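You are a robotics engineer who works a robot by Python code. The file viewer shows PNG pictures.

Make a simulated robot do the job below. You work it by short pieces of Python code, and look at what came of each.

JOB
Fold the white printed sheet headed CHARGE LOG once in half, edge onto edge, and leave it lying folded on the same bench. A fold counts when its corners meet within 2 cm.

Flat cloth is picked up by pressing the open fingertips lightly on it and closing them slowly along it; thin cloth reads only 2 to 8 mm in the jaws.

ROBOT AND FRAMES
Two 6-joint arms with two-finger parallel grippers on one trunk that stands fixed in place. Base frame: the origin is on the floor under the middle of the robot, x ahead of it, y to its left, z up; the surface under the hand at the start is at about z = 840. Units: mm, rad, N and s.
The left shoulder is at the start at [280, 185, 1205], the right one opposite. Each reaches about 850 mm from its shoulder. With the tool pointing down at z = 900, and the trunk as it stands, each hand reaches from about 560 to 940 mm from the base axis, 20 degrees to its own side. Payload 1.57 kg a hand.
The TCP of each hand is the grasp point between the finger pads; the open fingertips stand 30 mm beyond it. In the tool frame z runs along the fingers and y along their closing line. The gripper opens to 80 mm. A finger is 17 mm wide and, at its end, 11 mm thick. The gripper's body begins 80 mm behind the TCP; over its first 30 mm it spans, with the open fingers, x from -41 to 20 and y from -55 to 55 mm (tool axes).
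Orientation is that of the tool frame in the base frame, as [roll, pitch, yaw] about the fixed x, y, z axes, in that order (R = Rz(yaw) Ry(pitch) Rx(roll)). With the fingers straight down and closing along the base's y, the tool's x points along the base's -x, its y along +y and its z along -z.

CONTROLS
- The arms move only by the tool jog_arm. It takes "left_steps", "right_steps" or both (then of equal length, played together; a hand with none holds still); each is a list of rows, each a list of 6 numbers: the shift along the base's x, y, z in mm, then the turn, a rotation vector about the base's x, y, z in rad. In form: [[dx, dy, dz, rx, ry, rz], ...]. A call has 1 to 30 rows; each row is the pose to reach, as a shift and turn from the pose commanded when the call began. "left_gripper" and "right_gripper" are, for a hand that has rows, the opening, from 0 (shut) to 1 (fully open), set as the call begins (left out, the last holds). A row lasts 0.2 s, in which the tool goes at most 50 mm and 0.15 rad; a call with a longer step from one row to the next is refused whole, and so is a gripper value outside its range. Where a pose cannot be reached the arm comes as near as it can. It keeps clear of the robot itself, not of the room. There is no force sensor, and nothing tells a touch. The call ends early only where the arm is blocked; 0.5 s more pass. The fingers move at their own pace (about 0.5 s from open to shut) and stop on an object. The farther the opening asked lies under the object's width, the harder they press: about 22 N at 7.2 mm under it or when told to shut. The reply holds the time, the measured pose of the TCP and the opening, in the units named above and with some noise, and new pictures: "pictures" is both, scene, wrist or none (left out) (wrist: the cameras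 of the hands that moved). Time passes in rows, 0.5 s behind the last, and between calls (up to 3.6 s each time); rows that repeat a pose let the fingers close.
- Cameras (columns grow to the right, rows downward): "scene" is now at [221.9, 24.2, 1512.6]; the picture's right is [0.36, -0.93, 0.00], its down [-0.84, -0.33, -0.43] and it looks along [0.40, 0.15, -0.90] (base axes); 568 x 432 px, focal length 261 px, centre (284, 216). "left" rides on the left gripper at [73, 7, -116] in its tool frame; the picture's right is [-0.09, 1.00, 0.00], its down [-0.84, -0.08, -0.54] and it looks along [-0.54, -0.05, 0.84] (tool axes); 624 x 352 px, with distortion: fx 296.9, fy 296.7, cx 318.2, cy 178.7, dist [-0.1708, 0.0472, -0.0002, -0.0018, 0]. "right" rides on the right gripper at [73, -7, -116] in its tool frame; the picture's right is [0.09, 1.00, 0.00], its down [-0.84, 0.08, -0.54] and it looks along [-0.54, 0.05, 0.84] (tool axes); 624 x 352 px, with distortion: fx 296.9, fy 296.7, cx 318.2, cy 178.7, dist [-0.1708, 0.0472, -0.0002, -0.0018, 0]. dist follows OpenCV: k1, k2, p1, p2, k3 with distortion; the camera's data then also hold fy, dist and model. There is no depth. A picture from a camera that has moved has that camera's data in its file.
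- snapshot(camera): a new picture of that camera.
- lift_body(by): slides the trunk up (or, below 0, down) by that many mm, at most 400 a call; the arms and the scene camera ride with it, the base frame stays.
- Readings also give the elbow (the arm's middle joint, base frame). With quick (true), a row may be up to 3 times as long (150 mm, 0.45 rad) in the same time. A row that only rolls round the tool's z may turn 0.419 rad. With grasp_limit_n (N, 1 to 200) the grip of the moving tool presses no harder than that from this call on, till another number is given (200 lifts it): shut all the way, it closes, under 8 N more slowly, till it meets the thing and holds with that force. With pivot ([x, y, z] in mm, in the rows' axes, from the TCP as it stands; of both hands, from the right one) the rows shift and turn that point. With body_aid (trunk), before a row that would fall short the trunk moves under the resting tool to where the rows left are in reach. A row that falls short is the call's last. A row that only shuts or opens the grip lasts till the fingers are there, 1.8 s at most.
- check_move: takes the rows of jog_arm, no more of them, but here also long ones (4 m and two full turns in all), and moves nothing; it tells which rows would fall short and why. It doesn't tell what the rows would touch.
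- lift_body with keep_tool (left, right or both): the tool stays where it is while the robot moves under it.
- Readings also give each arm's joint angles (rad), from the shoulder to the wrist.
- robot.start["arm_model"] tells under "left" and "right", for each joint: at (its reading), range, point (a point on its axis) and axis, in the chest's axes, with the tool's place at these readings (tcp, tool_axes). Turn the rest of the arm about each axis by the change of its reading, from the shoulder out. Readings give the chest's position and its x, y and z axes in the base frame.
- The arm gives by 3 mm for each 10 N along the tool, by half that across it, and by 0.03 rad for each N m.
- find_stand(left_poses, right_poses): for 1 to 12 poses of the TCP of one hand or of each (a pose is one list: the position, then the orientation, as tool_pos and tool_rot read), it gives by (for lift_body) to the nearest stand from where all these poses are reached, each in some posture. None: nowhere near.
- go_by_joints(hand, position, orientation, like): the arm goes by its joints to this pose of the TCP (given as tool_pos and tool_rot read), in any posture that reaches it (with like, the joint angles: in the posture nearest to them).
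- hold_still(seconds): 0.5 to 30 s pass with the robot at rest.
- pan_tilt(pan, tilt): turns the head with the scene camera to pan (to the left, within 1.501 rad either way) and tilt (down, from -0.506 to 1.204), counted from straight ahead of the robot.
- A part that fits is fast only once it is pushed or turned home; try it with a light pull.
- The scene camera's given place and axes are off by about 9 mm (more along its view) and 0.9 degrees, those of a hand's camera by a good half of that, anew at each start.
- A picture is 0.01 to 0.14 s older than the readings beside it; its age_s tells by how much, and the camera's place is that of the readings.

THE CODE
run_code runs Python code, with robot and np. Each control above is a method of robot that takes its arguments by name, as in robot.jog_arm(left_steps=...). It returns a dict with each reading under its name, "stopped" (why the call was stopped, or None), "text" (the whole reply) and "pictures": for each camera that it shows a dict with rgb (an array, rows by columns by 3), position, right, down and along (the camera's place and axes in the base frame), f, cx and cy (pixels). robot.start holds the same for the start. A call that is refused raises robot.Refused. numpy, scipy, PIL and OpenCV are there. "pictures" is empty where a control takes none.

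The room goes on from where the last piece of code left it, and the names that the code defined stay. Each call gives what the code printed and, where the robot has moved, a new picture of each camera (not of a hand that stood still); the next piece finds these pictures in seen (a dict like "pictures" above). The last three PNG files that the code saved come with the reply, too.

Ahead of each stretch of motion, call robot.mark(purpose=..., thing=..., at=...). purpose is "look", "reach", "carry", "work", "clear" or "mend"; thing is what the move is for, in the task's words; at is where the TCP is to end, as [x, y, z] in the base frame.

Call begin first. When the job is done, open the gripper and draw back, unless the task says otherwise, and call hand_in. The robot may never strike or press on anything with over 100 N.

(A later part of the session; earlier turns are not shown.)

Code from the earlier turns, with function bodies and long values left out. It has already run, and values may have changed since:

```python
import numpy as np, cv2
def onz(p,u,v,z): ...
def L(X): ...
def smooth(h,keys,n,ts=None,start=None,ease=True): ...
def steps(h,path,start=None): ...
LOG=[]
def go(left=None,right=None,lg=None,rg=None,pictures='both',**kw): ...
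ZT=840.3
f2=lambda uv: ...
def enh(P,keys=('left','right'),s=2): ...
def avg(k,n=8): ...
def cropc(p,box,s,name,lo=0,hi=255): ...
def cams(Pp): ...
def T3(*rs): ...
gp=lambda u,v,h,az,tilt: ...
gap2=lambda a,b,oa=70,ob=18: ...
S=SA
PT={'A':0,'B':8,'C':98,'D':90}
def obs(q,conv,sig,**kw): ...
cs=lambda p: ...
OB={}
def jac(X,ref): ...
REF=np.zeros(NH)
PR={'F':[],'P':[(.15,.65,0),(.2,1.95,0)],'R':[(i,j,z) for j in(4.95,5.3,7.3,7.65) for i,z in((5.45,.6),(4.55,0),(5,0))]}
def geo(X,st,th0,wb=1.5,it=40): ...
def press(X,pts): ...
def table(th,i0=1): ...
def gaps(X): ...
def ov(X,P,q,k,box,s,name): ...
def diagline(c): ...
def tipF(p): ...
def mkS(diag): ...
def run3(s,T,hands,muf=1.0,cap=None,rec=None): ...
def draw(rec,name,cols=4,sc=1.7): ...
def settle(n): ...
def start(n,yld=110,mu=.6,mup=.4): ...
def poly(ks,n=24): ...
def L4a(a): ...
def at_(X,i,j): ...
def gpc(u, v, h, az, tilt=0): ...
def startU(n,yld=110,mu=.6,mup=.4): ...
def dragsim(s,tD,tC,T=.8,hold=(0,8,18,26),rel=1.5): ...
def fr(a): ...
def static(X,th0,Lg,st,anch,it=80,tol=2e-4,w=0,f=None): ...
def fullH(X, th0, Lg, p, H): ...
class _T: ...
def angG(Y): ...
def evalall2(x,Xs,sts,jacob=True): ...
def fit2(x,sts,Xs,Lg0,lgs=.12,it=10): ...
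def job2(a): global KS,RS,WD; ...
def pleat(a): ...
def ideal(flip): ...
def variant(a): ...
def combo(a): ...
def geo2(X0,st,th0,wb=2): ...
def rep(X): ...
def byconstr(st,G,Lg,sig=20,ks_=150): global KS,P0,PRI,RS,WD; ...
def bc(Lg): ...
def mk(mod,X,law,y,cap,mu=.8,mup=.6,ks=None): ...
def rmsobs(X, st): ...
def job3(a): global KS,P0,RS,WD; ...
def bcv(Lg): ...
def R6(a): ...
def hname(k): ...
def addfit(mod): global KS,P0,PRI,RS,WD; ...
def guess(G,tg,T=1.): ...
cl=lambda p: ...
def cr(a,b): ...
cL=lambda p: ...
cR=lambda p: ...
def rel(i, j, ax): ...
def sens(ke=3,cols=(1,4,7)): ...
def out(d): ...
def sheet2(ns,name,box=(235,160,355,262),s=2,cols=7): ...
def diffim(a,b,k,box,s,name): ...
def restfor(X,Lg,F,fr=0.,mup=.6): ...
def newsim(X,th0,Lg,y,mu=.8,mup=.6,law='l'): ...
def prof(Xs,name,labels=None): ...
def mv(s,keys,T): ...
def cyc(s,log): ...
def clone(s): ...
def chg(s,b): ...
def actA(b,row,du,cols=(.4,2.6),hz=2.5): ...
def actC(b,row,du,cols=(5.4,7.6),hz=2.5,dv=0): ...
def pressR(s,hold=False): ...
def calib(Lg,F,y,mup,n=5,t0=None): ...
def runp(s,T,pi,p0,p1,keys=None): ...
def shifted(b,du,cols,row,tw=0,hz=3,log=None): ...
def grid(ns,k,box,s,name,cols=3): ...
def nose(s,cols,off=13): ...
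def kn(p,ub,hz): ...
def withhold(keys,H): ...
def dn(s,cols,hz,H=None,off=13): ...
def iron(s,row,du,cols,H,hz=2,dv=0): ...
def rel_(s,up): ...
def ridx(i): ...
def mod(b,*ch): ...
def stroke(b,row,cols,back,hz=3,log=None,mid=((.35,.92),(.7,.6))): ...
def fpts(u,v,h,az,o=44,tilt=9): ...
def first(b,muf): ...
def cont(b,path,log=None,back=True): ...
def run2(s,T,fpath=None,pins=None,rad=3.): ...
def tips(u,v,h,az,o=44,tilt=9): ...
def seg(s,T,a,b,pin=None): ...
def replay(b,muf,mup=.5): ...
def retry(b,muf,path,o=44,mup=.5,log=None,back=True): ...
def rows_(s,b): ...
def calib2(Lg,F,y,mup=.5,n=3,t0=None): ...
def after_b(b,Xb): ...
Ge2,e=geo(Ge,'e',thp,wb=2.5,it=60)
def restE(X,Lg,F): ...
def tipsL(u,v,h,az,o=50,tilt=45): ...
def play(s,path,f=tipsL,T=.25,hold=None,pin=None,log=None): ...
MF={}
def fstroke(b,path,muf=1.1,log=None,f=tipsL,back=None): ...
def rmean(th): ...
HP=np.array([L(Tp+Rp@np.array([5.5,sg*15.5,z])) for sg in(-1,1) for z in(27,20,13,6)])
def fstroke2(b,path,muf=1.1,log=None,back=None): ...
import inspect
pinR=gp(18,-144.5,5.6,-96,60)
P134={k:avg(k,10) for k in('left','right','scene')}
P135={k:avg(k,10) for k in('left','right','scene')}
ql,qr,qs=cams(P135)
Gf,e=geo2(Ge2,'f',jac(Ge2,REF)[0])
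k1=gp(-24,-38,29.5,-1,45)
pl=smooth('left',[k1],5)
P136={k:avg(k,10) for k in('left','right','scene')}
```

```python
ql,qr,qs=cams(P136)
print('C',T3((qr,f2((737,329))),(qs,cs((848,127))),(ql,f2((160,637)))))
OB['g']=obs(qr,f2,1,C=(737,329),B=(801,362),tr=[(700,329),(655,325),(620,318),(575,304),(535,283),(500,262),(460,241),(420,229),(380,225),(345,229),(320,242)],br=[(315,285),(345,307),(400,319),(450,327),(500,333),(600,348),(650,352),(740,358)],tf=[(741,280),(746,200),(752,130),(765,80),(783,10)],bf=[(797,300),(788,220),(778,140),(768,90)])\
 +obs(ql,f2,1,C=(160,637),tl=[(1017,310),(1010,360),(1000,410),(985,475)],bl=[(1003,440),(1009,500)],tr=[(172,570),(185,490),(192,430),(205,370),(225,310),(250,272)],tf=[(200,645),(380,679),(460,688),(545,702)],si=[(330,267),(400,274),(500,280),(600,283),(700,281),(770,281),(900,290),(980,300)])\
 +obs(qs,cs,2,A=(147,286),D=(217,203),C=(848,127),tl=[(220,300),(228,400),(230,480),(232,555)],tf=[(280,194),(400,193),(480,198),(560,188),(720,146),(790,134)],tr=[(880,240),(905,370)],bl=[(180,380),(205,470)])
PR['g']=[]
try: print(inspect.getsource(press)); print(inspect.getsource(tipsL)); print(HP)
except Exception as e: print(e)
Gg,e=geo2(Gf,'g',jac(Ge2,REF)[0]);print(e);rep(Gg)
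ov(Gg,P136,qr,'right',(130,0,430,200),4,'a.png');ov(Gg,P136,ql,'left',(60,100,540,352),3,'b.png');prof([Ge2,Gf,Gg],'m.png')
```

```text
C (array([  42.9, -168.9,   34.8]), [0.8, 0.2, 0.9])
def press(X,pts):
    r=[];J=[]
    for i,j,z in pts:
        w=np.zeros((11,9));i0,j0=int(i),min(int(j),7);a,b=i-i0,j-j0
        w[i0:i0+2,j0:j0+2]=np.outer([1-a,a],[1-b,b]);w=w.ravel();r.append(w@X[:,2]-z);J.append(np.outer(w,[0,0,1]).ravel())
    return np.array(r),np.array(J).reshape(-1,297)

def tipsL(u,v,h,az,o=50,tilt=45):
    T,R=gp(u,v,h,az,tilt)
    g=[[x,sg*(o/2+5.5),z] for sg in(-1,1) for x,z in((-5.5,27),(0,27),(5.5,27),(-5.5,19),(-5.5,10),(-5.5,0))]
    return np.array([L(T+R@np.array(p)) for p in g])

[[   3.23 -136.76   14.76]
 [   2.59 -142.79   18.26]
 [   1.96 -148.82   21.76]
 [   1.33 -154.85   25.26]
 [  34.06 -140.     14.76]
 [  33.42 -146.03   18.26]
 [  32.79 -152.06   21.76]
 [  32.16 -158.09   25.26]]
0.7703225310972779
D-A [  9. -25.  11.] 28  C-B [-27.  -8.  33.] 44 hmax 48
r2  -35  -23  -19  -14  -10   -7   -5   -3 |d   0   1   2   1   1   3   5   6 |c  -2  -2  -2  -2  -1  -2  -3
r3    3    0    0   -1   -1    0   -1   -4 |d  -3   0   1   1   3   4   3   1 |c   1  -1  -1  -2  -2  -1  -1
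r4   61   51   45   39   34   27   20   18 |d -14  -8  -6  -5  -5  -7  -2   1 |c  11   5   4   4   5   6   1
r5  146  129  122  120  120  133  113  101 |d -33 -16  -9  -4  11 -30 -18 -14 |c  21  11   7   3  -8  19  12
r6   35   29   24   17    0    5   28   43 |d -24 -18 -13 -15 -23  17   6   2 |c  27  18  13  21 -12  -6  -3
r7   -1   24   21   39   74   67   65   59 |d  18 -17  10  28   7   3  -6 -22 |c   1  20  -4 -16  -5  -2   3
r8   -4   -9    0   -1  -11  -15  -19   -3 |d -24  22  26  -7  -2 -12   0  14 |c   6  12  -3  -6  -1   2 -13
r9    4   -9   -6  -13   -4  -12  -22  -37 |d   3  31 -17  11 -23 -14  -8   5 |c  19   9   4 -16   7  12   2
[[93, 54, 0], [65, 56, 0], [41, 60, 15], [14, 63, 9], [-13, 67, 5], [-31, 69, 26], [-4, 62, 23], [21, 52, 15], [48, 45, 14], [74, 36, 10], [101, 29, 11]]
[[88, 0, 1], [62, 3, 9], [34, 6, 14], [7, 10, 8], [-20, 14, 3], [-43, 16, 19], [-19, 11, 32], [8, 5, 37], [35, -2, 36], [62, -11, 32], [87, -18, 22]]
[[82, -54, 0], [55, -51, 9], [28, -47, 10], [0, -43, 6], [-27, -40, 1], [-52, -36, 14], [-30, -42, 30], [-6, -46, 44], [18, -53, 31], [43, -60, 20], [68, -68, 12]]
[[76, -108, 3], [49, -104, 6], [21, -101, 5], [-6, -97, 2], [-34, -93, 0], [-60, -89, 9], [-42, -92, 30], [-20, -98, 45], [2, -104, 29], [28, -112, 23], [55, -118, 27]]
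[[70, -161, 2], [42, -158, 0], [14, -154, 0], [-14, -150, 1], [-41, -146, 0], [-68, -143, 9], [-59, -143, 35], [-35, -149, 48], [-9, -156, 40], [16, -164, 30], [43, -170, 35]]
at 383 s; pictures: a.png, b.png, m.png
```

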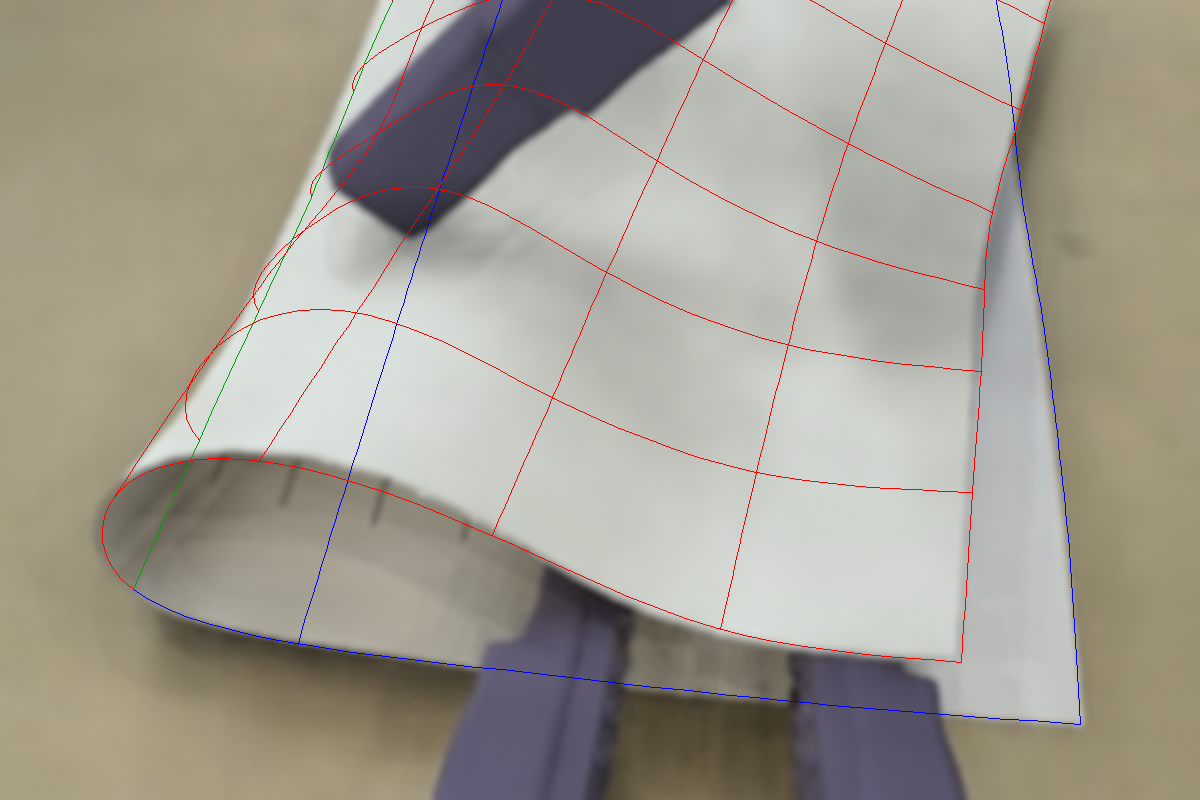

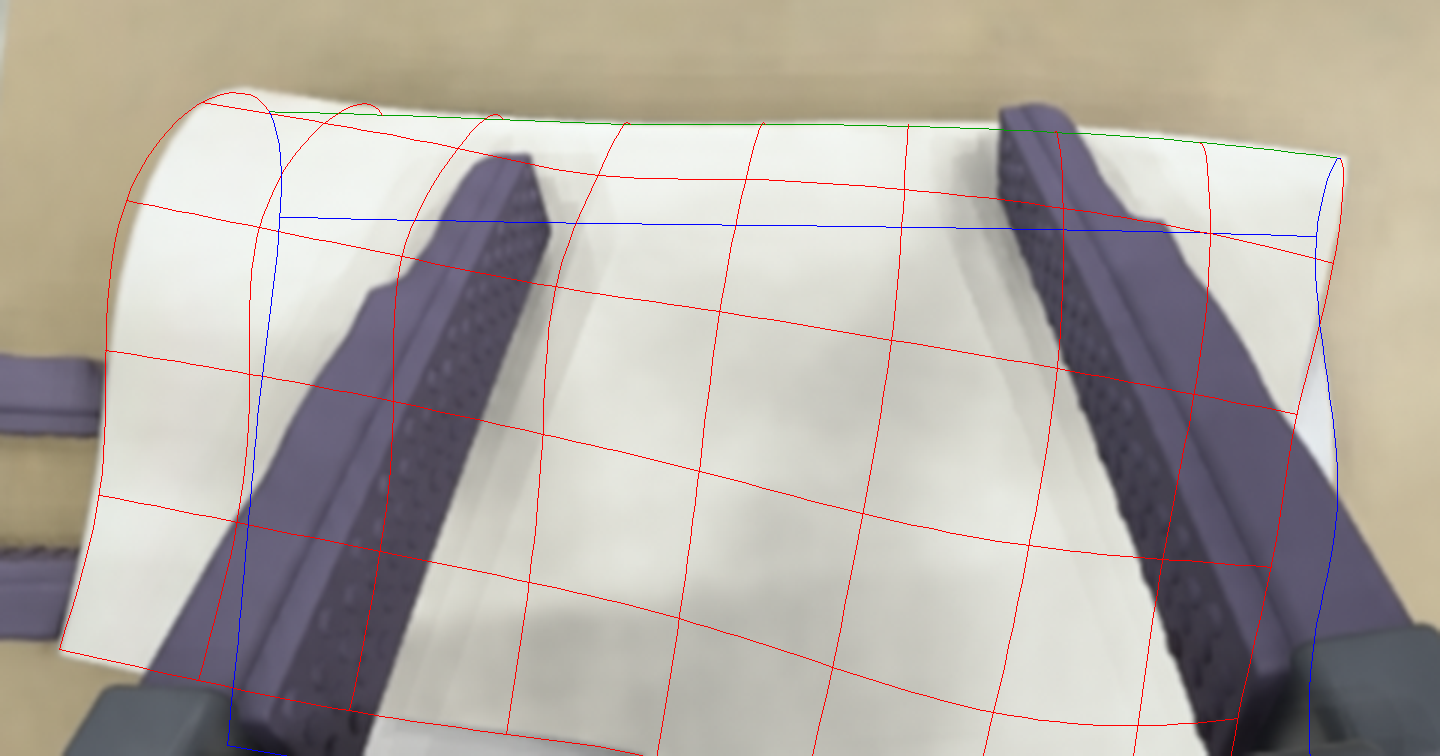

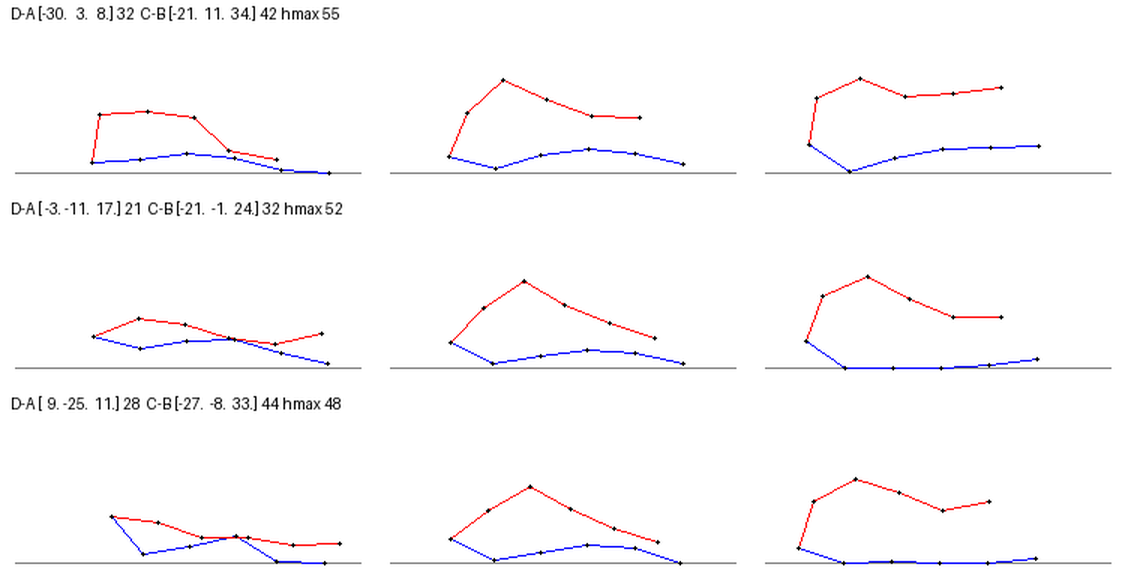

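```python
def locate(X,p,rows=(5,8)):
    G=X.reshape(11,9,3);best=None
    for i in np.arange(rows[0],rows[1],.05):
        for j in np.arange(0,8,.05):
            i0,j0=int(i),int(j);a,b=i-i0,j-j0
            x=np.einsum('i,j,ijk->k',[1-a,a],[1-b,b],G[i0:i0+2,j0:j0+2]);d=np.hypot(*(x-p)[:2])
            if best is None or d<best[0]: best=(d,i,j,x[2])
    return best
def fit_f(X,st,tips,th0):
    for it in range(3):
        PR[st]=[(2.3,7.7,0.5),(3.0,7.7,0.5)][:0]+[(b[1],b[2],p[2]-1) for p in tips for b in [locate(X,p)]]
        X,e=geo(X,st,th0,wb=2,it=40)
    print(st,e,np.round(PR[st],2).tolist());return X
def ctips(u,v,h,az,o=78):
    a=np.radians(az);return [np.array([u-s*(o/2+5.5)*np.sin(a),v+s*(o/2+5.5)*np.cos(a),h-7.4]) for s in(1,-1)]
th_e=jac(Ge2,REF)[0]
Gf2=fit_f(Gf,'f',ctips(-36.6,-38,27.7,-6),th_e);rep(Gf2)
Gg2=fit_f(Gg,'g',ctips(-24,-38,27.3,-1),th_e);rep(Gg2)
ql,qr,qs=cams(P134)
OB['p']=obs(qr,f2,1,C=(671,90),B=(804,357),tr=[(630,117),(590,140),(550,159),(510,168),(460,171),(400,170),(360,173),(320,183),(292,202)],br=[(282,262),(310,294),(350,311),(400,323),(450,332),(500,337),(600,348),(740,355)],tf=[(668,60),(664,10)],bf=[(796,270),(785,180),(772,90),(764,10)],si=[(340,155),(385,110),(400,60),(412,10)])\
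 +obs(ql,f2,1,tl=[(1055,385),(1078,440),(1091,510),(1090,570),(1085,610)],tr=[(245,435),(220,490),(200,560),(187,630)],si=[(320,420),(500,425),(600,413),(700,398),(780,390),(940,374),(1000,370)])\
 +obs(qs,cs,2,A=(146,258),D=(170,304),C=(838,114),tl=[(195,400),(222,490),(240,570)],tf=[(260,272),(340,243),(780,126)],tr=[(865,200),(895,300),(915,400)],bf=[(250,236),(350,217),(730,124)])
PR['p']=[]
Gp,e=geo2(Ge2,'p',th_e);print(e);rep(Gp);rep(Ge2)
prof([Ge2,Gp,Gf2,Gg2],'m.png')
```

```text
f 0.8466508819557769 [[5.7, 2.25, 19.3], [5.75, 5.6, 19.3]]
D-A [ -3. -11.  16.] 20  C-B [-22.  -2.  27.] 35 hmax 51
r2  -14  -12   -9   -6   -4   -3   -2   -1 |d  -1  -2  -2  -1   0   1   3   3 |c   1   1   1   0   0  -1  -1
r3  -10   -9   -7   -5   -4   -3   -2   -1 |d   0   1   1   2   3   4   4   7 |c   0  -1  -1  -1  -1  -2  -2
r4   28   26   24   23   23   23   21   17 |d  -2  -2   0   3   4   1   1   5 |c   2   2   0  -1  -1   0   2
r5  142  137  144  128  131  133  126   99 |d  -9  10 -21   8   4  -8 -36 -17 |c   7  -9  13  -7  -3   5  24
r6   37   10   -2   -4  -19  -20    6   37 |d -30 -37   5 -19  -9   1  28  11 |c  35   2  15  10  -2 -22 -10
r7   30   56   32   52   79   84   68   57 |d   2 -30  10  29   9   6  -5 -15 |c   9  26  -5 -21  -9  -2   3
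r8  -13  -10    1   -2  -15  -21  -26  -10 |d -26  26  26 -10  -3 -13   9  16 |c   6  15  -2  -8  -3   4 -14
r9   -2  -10   -6  -13   -2    3   -9  -28 |d  14  30 -19  13  -7  -7 -11   6 |c  14  12   5 -19  -7  16   6
[[94, 54, 4], [66, 57, 9], [39, 60, 16], [12, 63, 15], [-16, 67, 9], [-42, 69, 17], [-17, 65, 28], [11, 60, 24], [36, 52, 17], [63, 45, 14], [91, 43, 20]]
[[87, 1, 0], [60, 3, 7], [33, 6, 12], [5, 10, 10], [-22, 13, 5], [-49, 16, 12], [-23, 12, 22], [-1, 10, 39], [26, 5, 40], [54, -1, 37], [80, -6, 29]]
[[83, -53, 3], [55, -50, 7], [27, -47, 8], [0, -44, 6], [-28, -41, 1], [-55, -38, 9], [-31, -40, 23], [-12, -42, 43], [13, -46, 31], [40, -52, 23], [66, -57, 17]]
[[77, -107, 4], [49, -104, 4], [21, -101, 4], [-6, -97, 2], [-34, -94, 0], [-60, -92, 9], [-37, -94, 25], [-19, -94, 47], [3, -99, 31], [30, -104, 28], [58, -109, 27]]
[[71, -160, 3], [44, -157, 0], [16, -154, 0], [-12, -151, 0], [-40, -148, 2], [-65, -145, 13], [-55, -142, 39], [-30, -146, 51], [-4, -152, 41], [21, -158, 30], [49, -162, 30]]
g 0.6267525098924681 [[5.8, 2.05, 18.9], [6.55, 5.35, 18.9]]
D-A [ 12. -27.  16.] 33  C-B [-28.  -9.  34.] 45 hmax 45
r2  -12  -12  -10   -7   -4   -2    0   -1 |d  -5   0   2   3   1   1   1  10 |c   3   1   0   0  -1  -3   3
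r3   -5   -2   -2   -3   -3   -4   -3   -7 |d   4   2   2   0   0   2   5   8 |c   0   1   1   1  -1  -4   6
r4   75   61   47   36   26   13    0    3 |d -17 -18 -16 -14 -17 -12  12  -4 |c  13  15  13  11  12   9   4
r5  131  143  153  143  149  165  114  105 |d  -1  -2 -28  -9  10 -64 -18  -8 |c   2   0  19   8 -10  35  12
r6   13   10    5   11   -2   30   87   71 |d  -7 -35  -1  -8 -24  71 -33 -23 |c   5   5  13  21 -37 -38  27
r7  -12   18   15   41   67   24   14   42 |d   7  -6  31  13   4 -44  16  -5 |c -25   9 -16  -4  19 -30  -1
r8    4    0  -14  -14  -21   -2  -22   -9 |d -11  11  13  -6 -16 -13  14  20 |c -21  23 -16   3  -2 -10 -14
r9  -10  -12   -7  -43  -17  -34  -41  -52 |d   8  19 -58  21 -38   3   3  34 |c -19  19  24 -23  17  -3  -3
[[91, 54, 0], [64, 57, 6], [37, 59, 14], [9, 62, 13], [-18, 65, 7], [-30, 64, 33], [-3, 56, 30], [23, 51, 20], [50, 43, 19], [77, 36, 13], [103, 28, 16]]
[[86, 1, 1], [59, 3, 6], [31, 6, 9], [4, 9, 5], [-24, 12, 2], [-45, 13, 21], [-18, 6, 19], [9, 0, 23], [36, -8, 21], [62, -16, 15], [88, -24, 9]]
[[82, -53, 0], [54, -51, 3], [26, -48, 4], [-2, -45, 3], [-29, -42, 0], [-55, -40, 10], [-30, -46, 20], [-4, -52, 28], [19, -58, 12], [45, -65, 4], [71, -72, 10]]
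[[76, -107, 2], [49, -104, 2], [21, -102, 2], [-7, -99, 2], [-35, -96, 0], [-63, -93, 0], [-47, -91, 23], [-22, -101, 16], [4, -109, 13], [31, -116, 15], [54, -118, 30]]
[[71, -161, 1], [43, -158, 0], [15, -155, 0], [-12, -152, 3], [-40, -149, 6], [-67, -146, 9], [-60, -142, 35], [-34, -144, 45], [-9, -155, 39], [16, -165, 31], [43, -170, 35]]
0.7477005457552589
D-A [-33.   3.  25.] 41  C-B [-46.  14.  75.] 89 hmax 83
r2  -15  -16  -16  -14  -11   -8   -4    0 |d  -5  -4  -3  -2  -1   1   4   6 |c   2   2   2   0  -1  -3  -4
r3  -21  -21  -19  -16  -13  -10   -8   -6 |d  -4   1   2   4   5   7  10   9 |c   3   0  -2  -3  -4  -5  -6
r4    3   11   15   17   18   16   14   10 |d  12   8   7   6   4   7   4   4 |c  -5  -4  -4  -3  -2  -2  -2
r5   94   91   90   92   95  108  111  108 |d   4   6   8  10  26   7   0 -47 |c  -2  -4  -5  -7 -19  -5   0
r6   74   57   42   31    7  -14  -17   17 |d -19 -13  -7 -10 -22  -4   1  46 |c  15  10   6  19   2  -2 -34
r7   32   63   47   54   85   93   95   60 |d  32 -30   0  23   8   3  -6 -40 |c -19  25  -1 -14  -6  -3  13
r8   13    2    1   -2  -21  -34  -53  -13 |d -46  -1  19 -21 -15 -35  21  29 |c  -8  26   2   7   7  19 -31
r9   -3   -1  -11  -23   -9    2  -14  -49 |d   3   5 -38   5 -20  -1 -23   5 |c -11  36  15  -7  -4  34   6
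[[94, 52, 12], [67, 55, 18], [40, 58, 27], [13, 61, 27], [-13, 66, 16], [-38, 70, 5], [-43, 71, 32], [-18, 68, 44], [9, 62, 47], [33, 58, 34], [61, 55, 36]]
[[87, -2, 8], [60, 1, 17], [33, 4, 23], [6, 8, 20], [-19, 13, 8], [-46, 17, 4], [-48, 17, 31], [-29, 16, 52], [-2, 13, 54], [26, 9, 55], [54, 5, 56]]
[[80, -55, 6], [54, -52, 15], [26, -49, 18], [-1, -45, 14], [-27, -40, 3], [-54, -36, 3], [-51, -37, 30], [-36, -37, 54], [-8, -40, 49], [19, -44, 51], [44, -47, 62]]
[[75, -109, 8], [47, -106, 12], [19, -102, 11], [-8, -98, 7], [-35, -94, 0], [-62, -90, 3], [-48, -91, 27], [-41, -90, 55], [-15, -94, 46], [7, -94, 63], [29, -95, 80]]
[[68, -163, 8], [41, -159, 4], [13, -155, 1], [-15, -151, 0], [-43, -147, 0], [-70, -143, 6], [-69, -137, 33], [-50, -143, 53], [-23, -145, 59], [5, -148, 61], [22, -149, 83]]
D-A [-30.   3.   8.] 32  C-B [-21.  11.  34.] 42 hmax 55
r2   -7   -8  -10  -10   -8   -8   -8   -8 |d  -4  -4  -4  -4  -4  -2  -1   1 |c   1   2   2   2   2   1   1
r3   -9  -12  -11  -10   -8   -7   -6   -6 |d  -8  -3  -2  -1   0   1   1   0 |c   4   2   1   0   0   0   1
r4   10   18   23   27   31   34   38   44 |d   7   5   5   5   5   7   8   9 |c  -3  -4  -4  -4  -3  -4  -5
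r5   96   93   93   93   95  101   85   71 |d   1   4   6   8  16 -15 -12 -10 |c  -1  -3  -4  -5 -12  11   9
r6   77   58   44   32   14   13   33   50 |d -22 -14  -9 -11 -16  17  14  14 |c  17  11   8  14 -11 -10  -9
r7   28   59   48   55   78   74   67   52 |d  32 -27  -1  18  10   5  -8 -12 |c -18  23   1 -11  -5  -2   7
r8   13   -1    1    2  -12  -23  -42  -36 |d -46   1  21 -10 -12 -36  -2  16 |c  -5  21  -1   4   7  20   0
r9   -2   -3  -11  -26  -10    3    1   -5 |d   0  10 -33  12 -18  -5   7   0 |c  -4  28  16 -12  -6  21   7
[[95, 52, 0], [67, 55, 2], [40, 58, 8], [13, 62, 11], [-15, 65, 7], [-42, 68, 6], [-38, 68, 33], [-10, 66, 35], [17, 61, 31], [37, 57, 12], [65, 55, 8]]
[[89, -2, 2], [62, 1, 7], [34, 5, 12], [7, 8, 11], [-20, 11, 4], [-48, 14, 7], [-42, 14, 34], [-17, 14, 48], [10, 11, 42], [37, 8, 36], [64, 5, 28]]
[[83, -56, 4], [56, -52, 11], [28, -49, 13], [0, -46, 10], [-26, -42, 2], [-53, -40, 9], [-42, -40, 35], [-21, -39, 54], [4, -42, 42], [30, -45, 33], [58, -48, 32]]
[[77, -109, 11], [50, -106, 14], [22, -102, 14], [-5, -99, 8], [-32, -96, 0], [-58, -93, 11], [-46, -92, 37], [-26, -93, 55], [-3, -95, 39], [24, -96, 45], [52, -97, 52]]
[[71, -162, 15], [44, -159, 15], [16, -156, 13], [-11, -153, 8], [-38, -150, 0], [-61, -147, 16], [-57, -144, 43], [-31, -147, 54], [-5, -149, 44], [22, -150, 45], [50, -151, 50]]
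at 383 s; pictures: m.png
```

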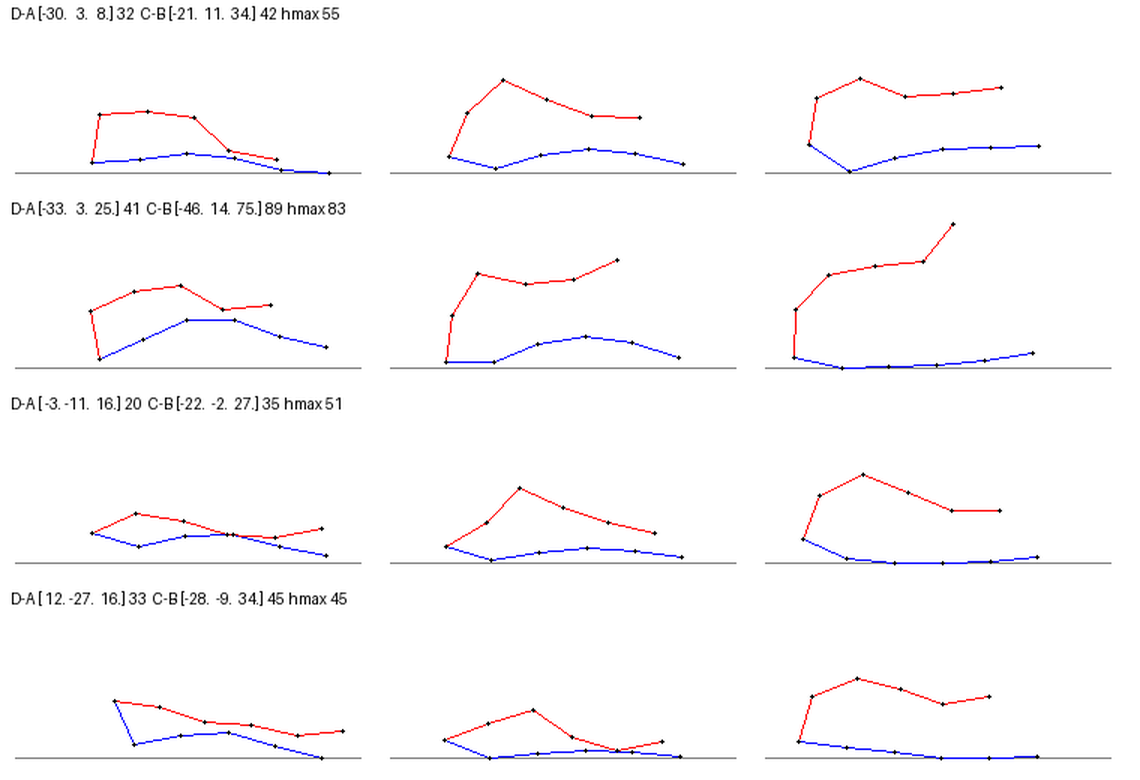

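```python
import time
act=[(-67,-35,35,-6,78),(-64,-35,29,-6,78),(-50,-36,26,-6,78),(-36.6,-38,27.7,-6,78),(-24,-38,27.3,-1,78)]
def pinned(b,muf):
    s=clone(b);s.muf=muf;pi=np.array([9*2+7,9*3+7]);p0=s.X[pi].copy();p1=p0.copy();p1[:,2]=0
    run2(s,.15,None,lambda x:(pi,p0+(p1-p0)*x));run2(s,.4,None,lambda x:(pi,p1));return s,(pi,p1)
t0=time.time();Xs=[];lab=[]
for k in [(85,45),(85,62)]:
  for muf in (.3,.5,.8):
    s,pin=pinned(MF[k],muf);print(k,muf,'pinned',gaps(s.X));lg=[]
    play(s,act,pin=pin,log=lg,hold=HP)
    for X in lg[-2:]: print('    ',gaps(X))
    if k==(85,45): Xs.append(s.X.copy());lab.append(str(muf))
print(time.time()-t0)
prof(Xs+[Gg2],'m.png',lab+['real'])
print({a:getattr(s,a) for a in vars(s) if np.isscalar(getattr(s,a))})
print([a for a in vars(s)])
```

```text
(85, 45) 0.3 pinned D-A [-30.   4.   0.] 30  C-B [-15.  12.  38.] 42 hmax 54
     D-A [-17.  10.  -0.] 20  C-B [ 1. 13. 20.] 24 hmax 45
     D-A [-13.  12.  -0.] 18  C-B [ 9. 16. 23.] 29 hmax 38
(85, 45) 0.5 pinned D-A [-30.   4.   0.] 30  C-B [-15.  12.  38.] 42 hmax 54
     D-A [-14.  11.  -2.] 18  C-B [10. 14. 21.] 27 hmax 42
     D-A [-5. 17. -1.] 18  C-B [27. 21. 19.] 39 hmax 37
(85, 45) 0.8 pinned D-A [-30.   4.   0.] 30  C-B [-15.  12.  38.] 42 hmax 54
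     D-A [-13.  11.  -2.] 17  C-B [12. 14. 21.] 28 hmax 42
     D-A [ 3. 17. -0.] 17  C-B [32. 20. 20.] 43 hmax 34
(85, 62) 0.3 pinned D-A [-30.   4.   0.] 30  C-B [-15.  12.  38.] 42 hmax 54
     D-A [-17.  10.  -0.] 20  C-B [ 1. 13. 20.] 24 hmax 45
     D-A [-13.  12.  -0.] 18  C-B [ 9. 16. 23.] 29 hmax 38
(85, 62) 0.5 pinned D-A [-30.   4.   0.] 30  C-B [-15.  12.  38.] 42 hmax 54
     D-A [-14.  11.  -2.] 18  C-B [10. 14. 21.] 27 hmax 42
     D-A [-5. 17. -1.] 18  C-B [27. 21. 19.] 39 hmax 37
(85, 62) 0.8 pinned D-A [-30.   4.   0.] 30  C-B [-15.  12.  38.] 42 hmax 54
     D-A [-13.  11.  -2.] 17  C-B [12. 14. 21.] 28 hmax 42
     D-A [ 3. 17. -0.] 17  C-B [32. 20. 20.] 43 hmax 34
41.849005460739136
{'law': 'l', 'mu': 0.8, 'mup': 0.6, 'yld': np.float64(1.0821041362364843), 't': 1.0, 'damp': 10, 'ks': np.float64(1559155334.490741), 'dt': np.float64(0.0002320713549315554), 'time': 2.05, 'mid': 5, 'cap': np.float64(1.8325957145940461), 'muf': 0.8}
['S', 'X', 'V', 'law', 'mu', 'mup', 'yld', 't', 'damp', 'k', 'th0', 'ks', 'dt', 'pin', 'fing', 'time', 'prev', 'mid', 'SW', 'SWs', 'C', 'cap', 'muf']
at 383 s; pictures: m.png
```

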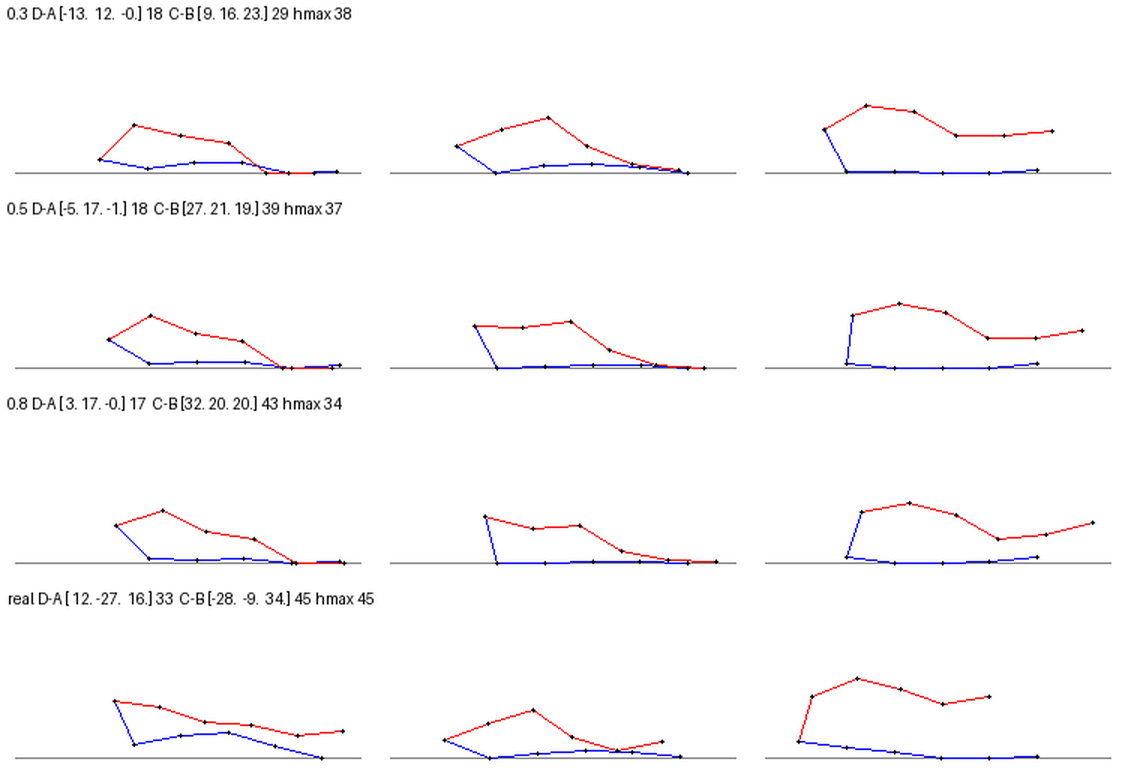

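```python
def offset_state(b,Xoff):
    s,(pi,p1)=pinned(b,1.0)
    ti=np.array([9*8+2,9*8+5]);t0=s.X[ti].copy()
    G=s.X.reshape(11,9,3);d=(G[0,4]-G[4,4]);d[2]=0;d/=np.linalg.norm(d)
    base=np.array([G[4,2],G[4,5]]);base[:,2]=1.5
    land=base+d*48;end=base+d*(56+Xoff)
    idx=np.r_[pi,ti]
    run2(s,.3,lambda x:HP,lambda x:(idx,np.vstack([p1,t0+(land-t0)*x])))
    run2(s,.6,lambda x:HP,lambda x:(idx,np.vstack([p1,land+(end-land)*x])))
    bi=np.array([2,5]);pb=s.X[bi].copy();pb[:,2]=0
    pin=(np.r_[bi,ti],np.vstack([pb,end]));run2(s,.4,None,lambda x:pin)
    return s,pin
t0=time.time();OS={}
for k in [(85,45),(85,62)]:
    for Xo in (38,50):
        OS[k,Xo]=offset_state(MF[k],Xo);s=OS[k,Xo][0];print(k,Xo,gaps(s.X),rows_(s,MF[k]))
        print(np.round(s.X.reshape(11,9,3)[:,4]).astype(int).tolist())
print(time.time()-t0)
prof([OS[k][0].X for k in OS],'m.png',[str(k) for k in OS])
```

```text
(85, 45) 38 D-A [27.  1.  2.] 27  C-B [32.  7. 34.] 47 hmax 38  r4 [49, 41, 34, 33, 32, 31, 29, 31] r6 [-3, -1, 0, 0, 0, 0, 0, -13] r7 [-1, -9, -2, -8, -22, -26, -26, -24] r8 [0, -6, -13, -12, -9, -40, -64, -71] diag [(7, 6, 6)]
[[89, -60, 0], [61, -55, 0], [34, -51, 0], [6, -46, 0], [-21, -42, 6], [-10, -44, 32], [17, -47, 25], [44, -50, 18], [66, -53, 2], [94, -57, 3], [119, -59, 15]]
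(85, 45) 50 D-A [36.  0.  0.] 36  C-B [46.  5. 29.] 55 hmax 48  r4 [52, 44, 37, 30, 23, 21, 17, 13] r6 [-8, -5, 0, 0, 0, 0, 0, 0] r7 [-2, -12, -6, -12, -23, -22, -16, -15] r8 [0, -8, -16, -16, -13, -44, -64, -71] diag [(7, 6, 24), (7, 7, 36), (9, 7, 6)]
[[90, -61, 0], [62, -56, 0], [35, -51, 0], [8, -46, 3], [-13, -42, 21], [5, -46, 42], [31, -49, 30], [56, -52, 19], [78, -54, 1], [106, -58, 3], [132, -60, 14]]
(85, 62) 38 D-A [22.  3.  2.] 23  C-B [34.  8. 34.] 49 hmax 44  r4 [15, 9, 4, 1, 3, 6, 8, 11] r6 [0, 0, 0, 0, 0, 0, 0, -9] r7 [0, 0, 0, 0, 0, -2, -4, -7] r8 [0, 0, 0, 0, 0, -9, -32, -67]
[[90, -62, 0], [63, -56, 0], [36, -51, 0], [8, -46, 0], [-17, -41, 11], [-8, -44, 38], [19, -47, 30], [45, -50, 21], [66, -53, 2], [94, -57, 2], [121, -59, 11]]
(85, 62) 50 D-A [35.  1.  0.] 35  C-B [48.  3. 22.] 53 hmax 56  r4 [14, 8, 3, 0, 0, 0, 0, 0] r8 [0, 0, 0, 0, 0, -21, -52, -71] diag [(7, 7, 36)]
[[90, -62, 0], [63, -56, 0], [36, -51, 0], [9, -45, 5], [-8, -43, 27], [10, -47, 48], [34, -50, 34], [59, -52, 22], [78, -55, 2], [106, -58, 1], [133, -61, 9]]
31.99679136276245
at 383 s; pictures: m.png
```

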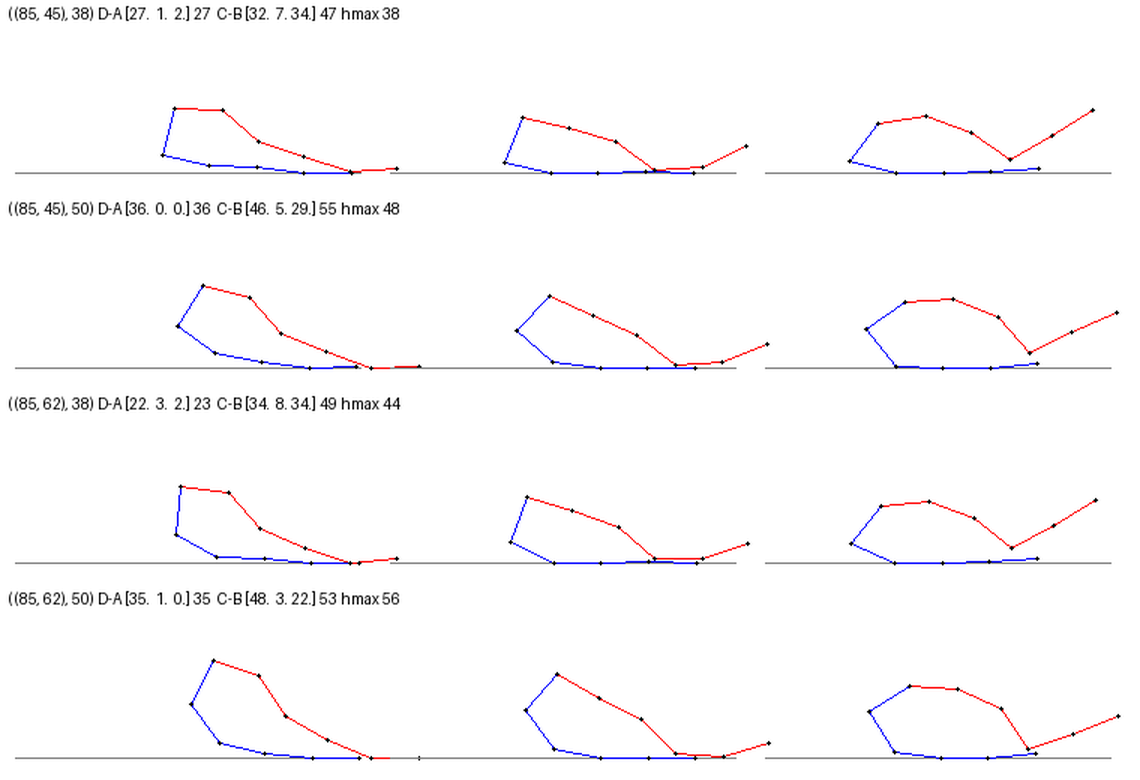

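```python
import types
fs=[(n,f) for n,f in list(globals().items()) if isinstance(f,types.FunctionType)]
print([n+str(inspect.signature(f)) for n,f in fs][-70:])
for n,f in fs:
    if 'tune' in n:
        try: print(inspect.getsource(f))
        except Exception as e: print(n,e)
print(table(MF[(85,45)].th0,2))
```

```text
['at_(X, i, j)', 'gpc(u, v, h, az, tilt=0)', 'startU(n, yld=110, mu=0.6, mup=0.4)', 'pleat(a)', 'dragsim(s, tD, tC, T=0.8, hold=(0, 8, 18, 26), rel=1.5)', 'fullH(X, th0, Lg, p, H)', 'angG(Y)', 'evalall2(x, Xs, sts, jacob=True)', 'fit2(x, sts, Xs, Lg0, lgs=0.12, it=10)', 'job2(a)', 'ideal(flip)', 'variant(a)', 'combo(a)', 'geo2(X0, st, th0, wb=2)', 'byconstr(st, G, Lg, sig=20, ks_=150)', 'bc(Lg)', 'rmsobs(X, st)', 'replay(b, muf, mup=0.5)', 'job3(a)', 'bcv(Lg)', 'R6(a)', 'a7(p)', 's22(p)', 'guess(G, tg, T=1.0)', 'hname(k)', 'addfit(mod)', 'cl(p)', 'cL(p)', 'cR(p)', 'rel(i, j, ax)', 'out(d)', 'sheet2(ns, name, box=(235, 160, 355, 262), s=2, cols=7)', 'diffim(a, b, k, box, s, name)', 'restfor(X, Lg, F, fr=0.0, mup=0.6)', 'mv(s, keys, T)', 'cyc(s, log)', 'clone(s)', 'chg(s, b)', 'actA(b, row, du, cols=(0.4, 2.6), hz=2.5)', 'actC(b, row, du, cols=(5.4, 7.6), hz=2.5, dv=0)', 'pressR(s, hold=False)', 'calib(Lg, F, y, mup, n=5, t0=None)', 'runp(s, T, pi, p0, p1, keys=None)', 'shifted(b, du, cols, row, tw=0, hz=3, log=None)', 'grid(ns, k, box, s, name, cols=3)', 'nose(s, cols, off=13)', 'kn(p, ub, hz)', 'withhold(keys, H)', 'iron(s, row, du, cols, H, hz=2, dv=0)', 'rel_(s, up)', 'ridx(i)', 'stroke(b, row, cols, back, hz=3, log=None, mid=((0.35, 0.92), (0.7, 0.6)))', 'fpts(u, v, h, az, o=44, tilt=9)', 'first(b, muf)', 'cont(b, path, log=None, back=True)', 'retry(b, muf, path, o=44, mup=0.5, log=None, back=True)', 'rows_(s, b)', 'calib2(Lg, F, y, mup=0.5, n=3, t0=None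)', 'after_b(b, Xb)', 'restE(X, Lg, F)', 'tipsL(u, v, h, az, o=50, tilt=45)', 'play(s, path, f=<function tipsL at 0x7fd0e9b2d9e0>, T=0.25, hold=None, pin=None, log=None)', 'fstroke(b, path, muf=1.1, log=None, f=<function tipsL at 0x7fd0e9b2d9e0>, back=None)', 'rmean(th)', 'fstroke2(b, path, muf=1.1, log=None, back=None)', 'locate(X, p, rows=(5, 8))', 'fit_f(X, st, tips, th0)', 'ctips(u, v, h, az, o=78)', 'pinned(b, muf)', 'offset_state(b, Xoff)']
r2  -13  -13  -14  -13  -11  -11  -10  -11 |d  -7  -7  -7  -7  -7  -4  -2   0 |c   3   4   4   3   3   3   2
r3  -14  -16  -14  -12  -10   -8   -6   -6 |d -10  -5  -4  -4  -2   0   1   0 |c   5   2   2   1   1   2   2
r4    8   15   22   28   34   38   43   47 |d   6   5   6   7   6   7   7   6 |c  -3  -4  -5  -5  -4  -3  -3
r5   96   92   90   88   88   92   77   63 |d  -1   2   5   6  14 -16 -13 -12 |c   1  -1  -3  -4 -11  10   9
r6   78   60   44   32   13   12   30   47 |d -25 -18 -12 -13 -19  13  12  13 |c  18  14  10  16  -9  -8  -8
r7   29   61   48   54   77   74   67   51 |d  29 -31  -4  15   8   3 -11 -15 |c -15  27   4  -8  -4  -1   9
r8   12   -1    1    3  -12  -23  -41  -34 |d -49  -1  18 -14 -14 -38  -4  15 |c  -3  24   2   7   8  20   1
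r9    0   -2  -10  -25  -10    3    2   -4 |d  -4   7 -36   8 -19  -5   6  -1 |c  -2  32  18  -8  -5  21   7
at 383 s; pictures: none, as the robot has not moved
```

```python
import os;print(os.cpu_count())
for r in LOG[-60:]:
    try:
        print(round(r['time'],1) if 'time' in r else r.keys(), end=' ')
        break
    except Exception as e: print(e);break
print(len(LOG))
```

```text
2
191.0 110
at 383 s; pictures: none, as the robot has not moved
```

```python
def restP(X,Lg):
    th,Jh,e,Je,_,_=jac(X,REF);k=9810*Lg**3*S.kw;wv=9810*S.m[0]
    f=np.zeros((99,3));f[:,2]=-wv
    low=[v for v in range(54) if X[v,2]<3.5]
    K=Jh.T@(k[:,None]*Jh)+k.mean()*9*Je.T@Je+np.eye(297)*k.mean()*1e-9
    for v in low:
        K[v*3+2,v*3+2]+=wv*5;K[v*3,v*3]+=wv*.01;K[v*3+1,v*3+1]+=wv*.01
    return th-Jh@np.linalg.solve(K,f.ravel())
t0=time.time();MP={}
for Lg in (70,100):
    tp=restP(Gp,Lg);s=newsim(Gp,tp,Lg,55,mup=.6);s.muf=1.0
    pi=np.array([9*2+7,9*3+7]);p1=s.X[pi].copy();p1[:,2]=0
    run2(s,.5,None,lambda x:(pi,p1));print(Lg,'pinned',gaps(s.X));MP[Lg]=(clone(s),(pi,p1))
    f=clone(s);run2(f,.8);print('   free',gaps(f.X),np.round(f.X[[0,8,90,98]]).tolist())
    for muf in (.6,1.0):
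        g=clone(s);g.muf=muf;lg=[];play(g,act,pin=(pi,p1),log=lg,hold=HP)
        print('   ',muf,gaps(lg[-2]),'|',gaps(lg[-1]))
print(time.time()-t0)
```

```text
70 pinned D-A [-26.  13.  -0.] 29  C-B [-4. 21. 45.] 49 hmax 59
   free D-A [-26.  13.  -0.] 29  C-B [-4. 19. 40.] 44 hmax 58 [[99.0, 50.0, 0.0], [67.0, -163.0, 5.0], [73.0, 63.0, -0.0], [63.0, -144.0, 45.0]]
    0.6 D-A [-11.  21.  -1.] 24  C-B [20. 23. 13.] 33 hmax 47 | D-A [-1. 31. -0.] 31  C-B [44. 32.  2.] 54 hmax 41
    1.0 D-A [-11.  20.  -1.] 23  C-B [19. 21.  9.] 30 hmax 45 | D-A [-0. 31. -0.] 31  C-B [44. 32.  3.] 54 hmax 41
100 pinned D-A [-32.   7.   3.] 33  C-B [-20.  17.  54.] 60 hmax 60
   free D-A [-32.   7.   4.] 33  C-B [-21.  17.  53.] 60 hmax 60 [[97.0, 51.0, -0.0], [68.0, -163.0, 5.0], [65.0, 58.0, 4.0], [47.0, -146.0, 59.0]]
    0.6 D-A [-20.  10.  -0.] 22  C-B [-4. 13. 24.] 27 hmax 45 | D-A [-13.  13.   0.] 18  C-B [ 6. 14. 21.] 26 hmax 43
    1.0 D-A [-16.  13.  -0.] 20  C-B [ 5. 15. 19.] 25 hmax 44 | D-A [-6. 22.  0.] 23  C-B [26. 23. 11.] 37 hmax 38
30.85301899909973
at 383 s; pictures: none, as the robot has not moved
```

```python
def offset9(b,Xoff,row=9):
    s,(pi,p1)=pinned(b,1.0)
    ti=np.array([9*row+2,9*row+5]);t0=s.X[ti].copy()
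    G=s.X.reshape(11,9,3);d=(G[0,4]-G[4,4]);d[2]=0;d/=np.linalg.norm(d)
    base=np.array([G[0,2],G[0,5]]);base[:,2]=1.5
    land=base+d*(-22-(10-row)*27.94);end=base+d*(Xoff-(10-row)*27.94)
    idx=np.r_[pi,ti]
    run2(s,.3,lambda x:HP,lambda x:(idx,np.vstack([p1,t0+(land-t0)*x])))
    run2(s,.5,lambda x:HP,lambda x:(idx,np.vstack([p1,land+(end-land)*x])))
    bi=np.array([2,5]);pb=s.X[bi].copy();pb[:,2]=0
    pin=(np.r_[bi,ti],np.vstack([pb,end]));run2(s,.3,None,lambda x:pin)
    return s,pin
def flank(s0,pin,du,hz,o=78,log=None):
    s=clone(s0);G=s.X.reshape(11,9,3);u0=G[0,4,0]-4*27.94;v=-40
    f=lambda u,v,h,az,o:tipsL(u,v,h,az,o,9)
    path=[(u0+du,v,58,-6,o),(u0+du,v,30,-6,o),(u0+du,v,hz,-6,o),(u0+du,v,hz,-6,o)]
    play(s,path,f=f,pin=pin,T=.2);s.Xe=s.X.copy();s.te=s.prev.copy()
    play(s,[path[-1],(u0+du,v,60,-6,o)],f=f,pin=pin,T=.3);run2(s,.8);return s
t0=time.time();O9={};R9={}
for k in [(85,45),(85,62)]:
    O9[k]=offset9(MF[k],24);s=O9[k][0];print(k,gaps(s.X),rows_(s,MF[k]))
    for du,hz in((38,4),(32,12)):
        R9[k,du]=f=flank(*O9[k],du,hz);print('  ',du,hz,'r4 held',np.degrees(f.te[ridx(4)]).round(),'free',gaps(f.X),rows_(f,MF[k]))
print(time.time()-t0)
k=(85,45);prof([O9[k][0].X,R9[k,38].Xe,R9[k,38].X,R9[k,32].Xe,R9[k,32].X],'m.png')
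```

```text
(85, 45) D-A [11.  2.  1.] 11  C-B [26.  3.  9.] 28 hmax 48  r4 [16, 10, 5, 1, 2, 4, 7, 12] r7 [0, 0, 0, 0, 0, -3, -9, -27]
   38 4 r4 held [68. 69. 72. 80. 85. 90. 91. 88.] free D-A [-13.   9.   0.] 16  C-B [ 8. 13. 26.] 30 hmax 42  r4 [19, 12, 10, 11, 9, 10, 7, 12] r5 [0, 0, 6, 6, 1, 1, 14, 10] r6 [-31, -41, -32, -22, -8, -2, -8, -7] r7 [-13, -19, -22, -28, -41, -36, -30, -27]
   32 12 r4 held [67. 67. 67. 72. 76. 81. 84. 85.] free D-A [-23.   9.   0.] 25  C-B [-1. 15. 30.] 34 hmax 50  r4 [18, 12, 7, 4, 3, 6, 7, 12] r6 [-14, -25, -23, -15, -7, -3, -5, 0] r7 [0, -1, -3, -10, -24, -20, -15, -27]
(85, 62) D-A [9. 3. 1.] 10  C-B [27.  4.  9.] 29 hmax 49  r7 [0, 0, 0, 0, 0, 0, 0, -13]
   38 4 r4 held [64. 64. 65. 75. 82. 89. 92. 88.] free D-A [-26.   8.  -0.] 28  C-B [-9. 15. 34.] 38 hmax 51  r6 [-2, -16, -12, -3, 0, 0, 0, 0] r7 [0, 0, -2, -7, -22, -16, -5, -13]
   32 12 r4 held [65. 66. 65. 70. 75. 80. 83. 84.] free D-A [-30.   7.   0.] 31  C-B [-15.  14.  33.] 39 hmax 53  r6 [0, -4, -3, 0, 0, 0, 0, 0] r7 [0, 0, 0, 0, -4, 0, 0, -13]
44.04918432235718
at 383 s; pictures: m.png
```

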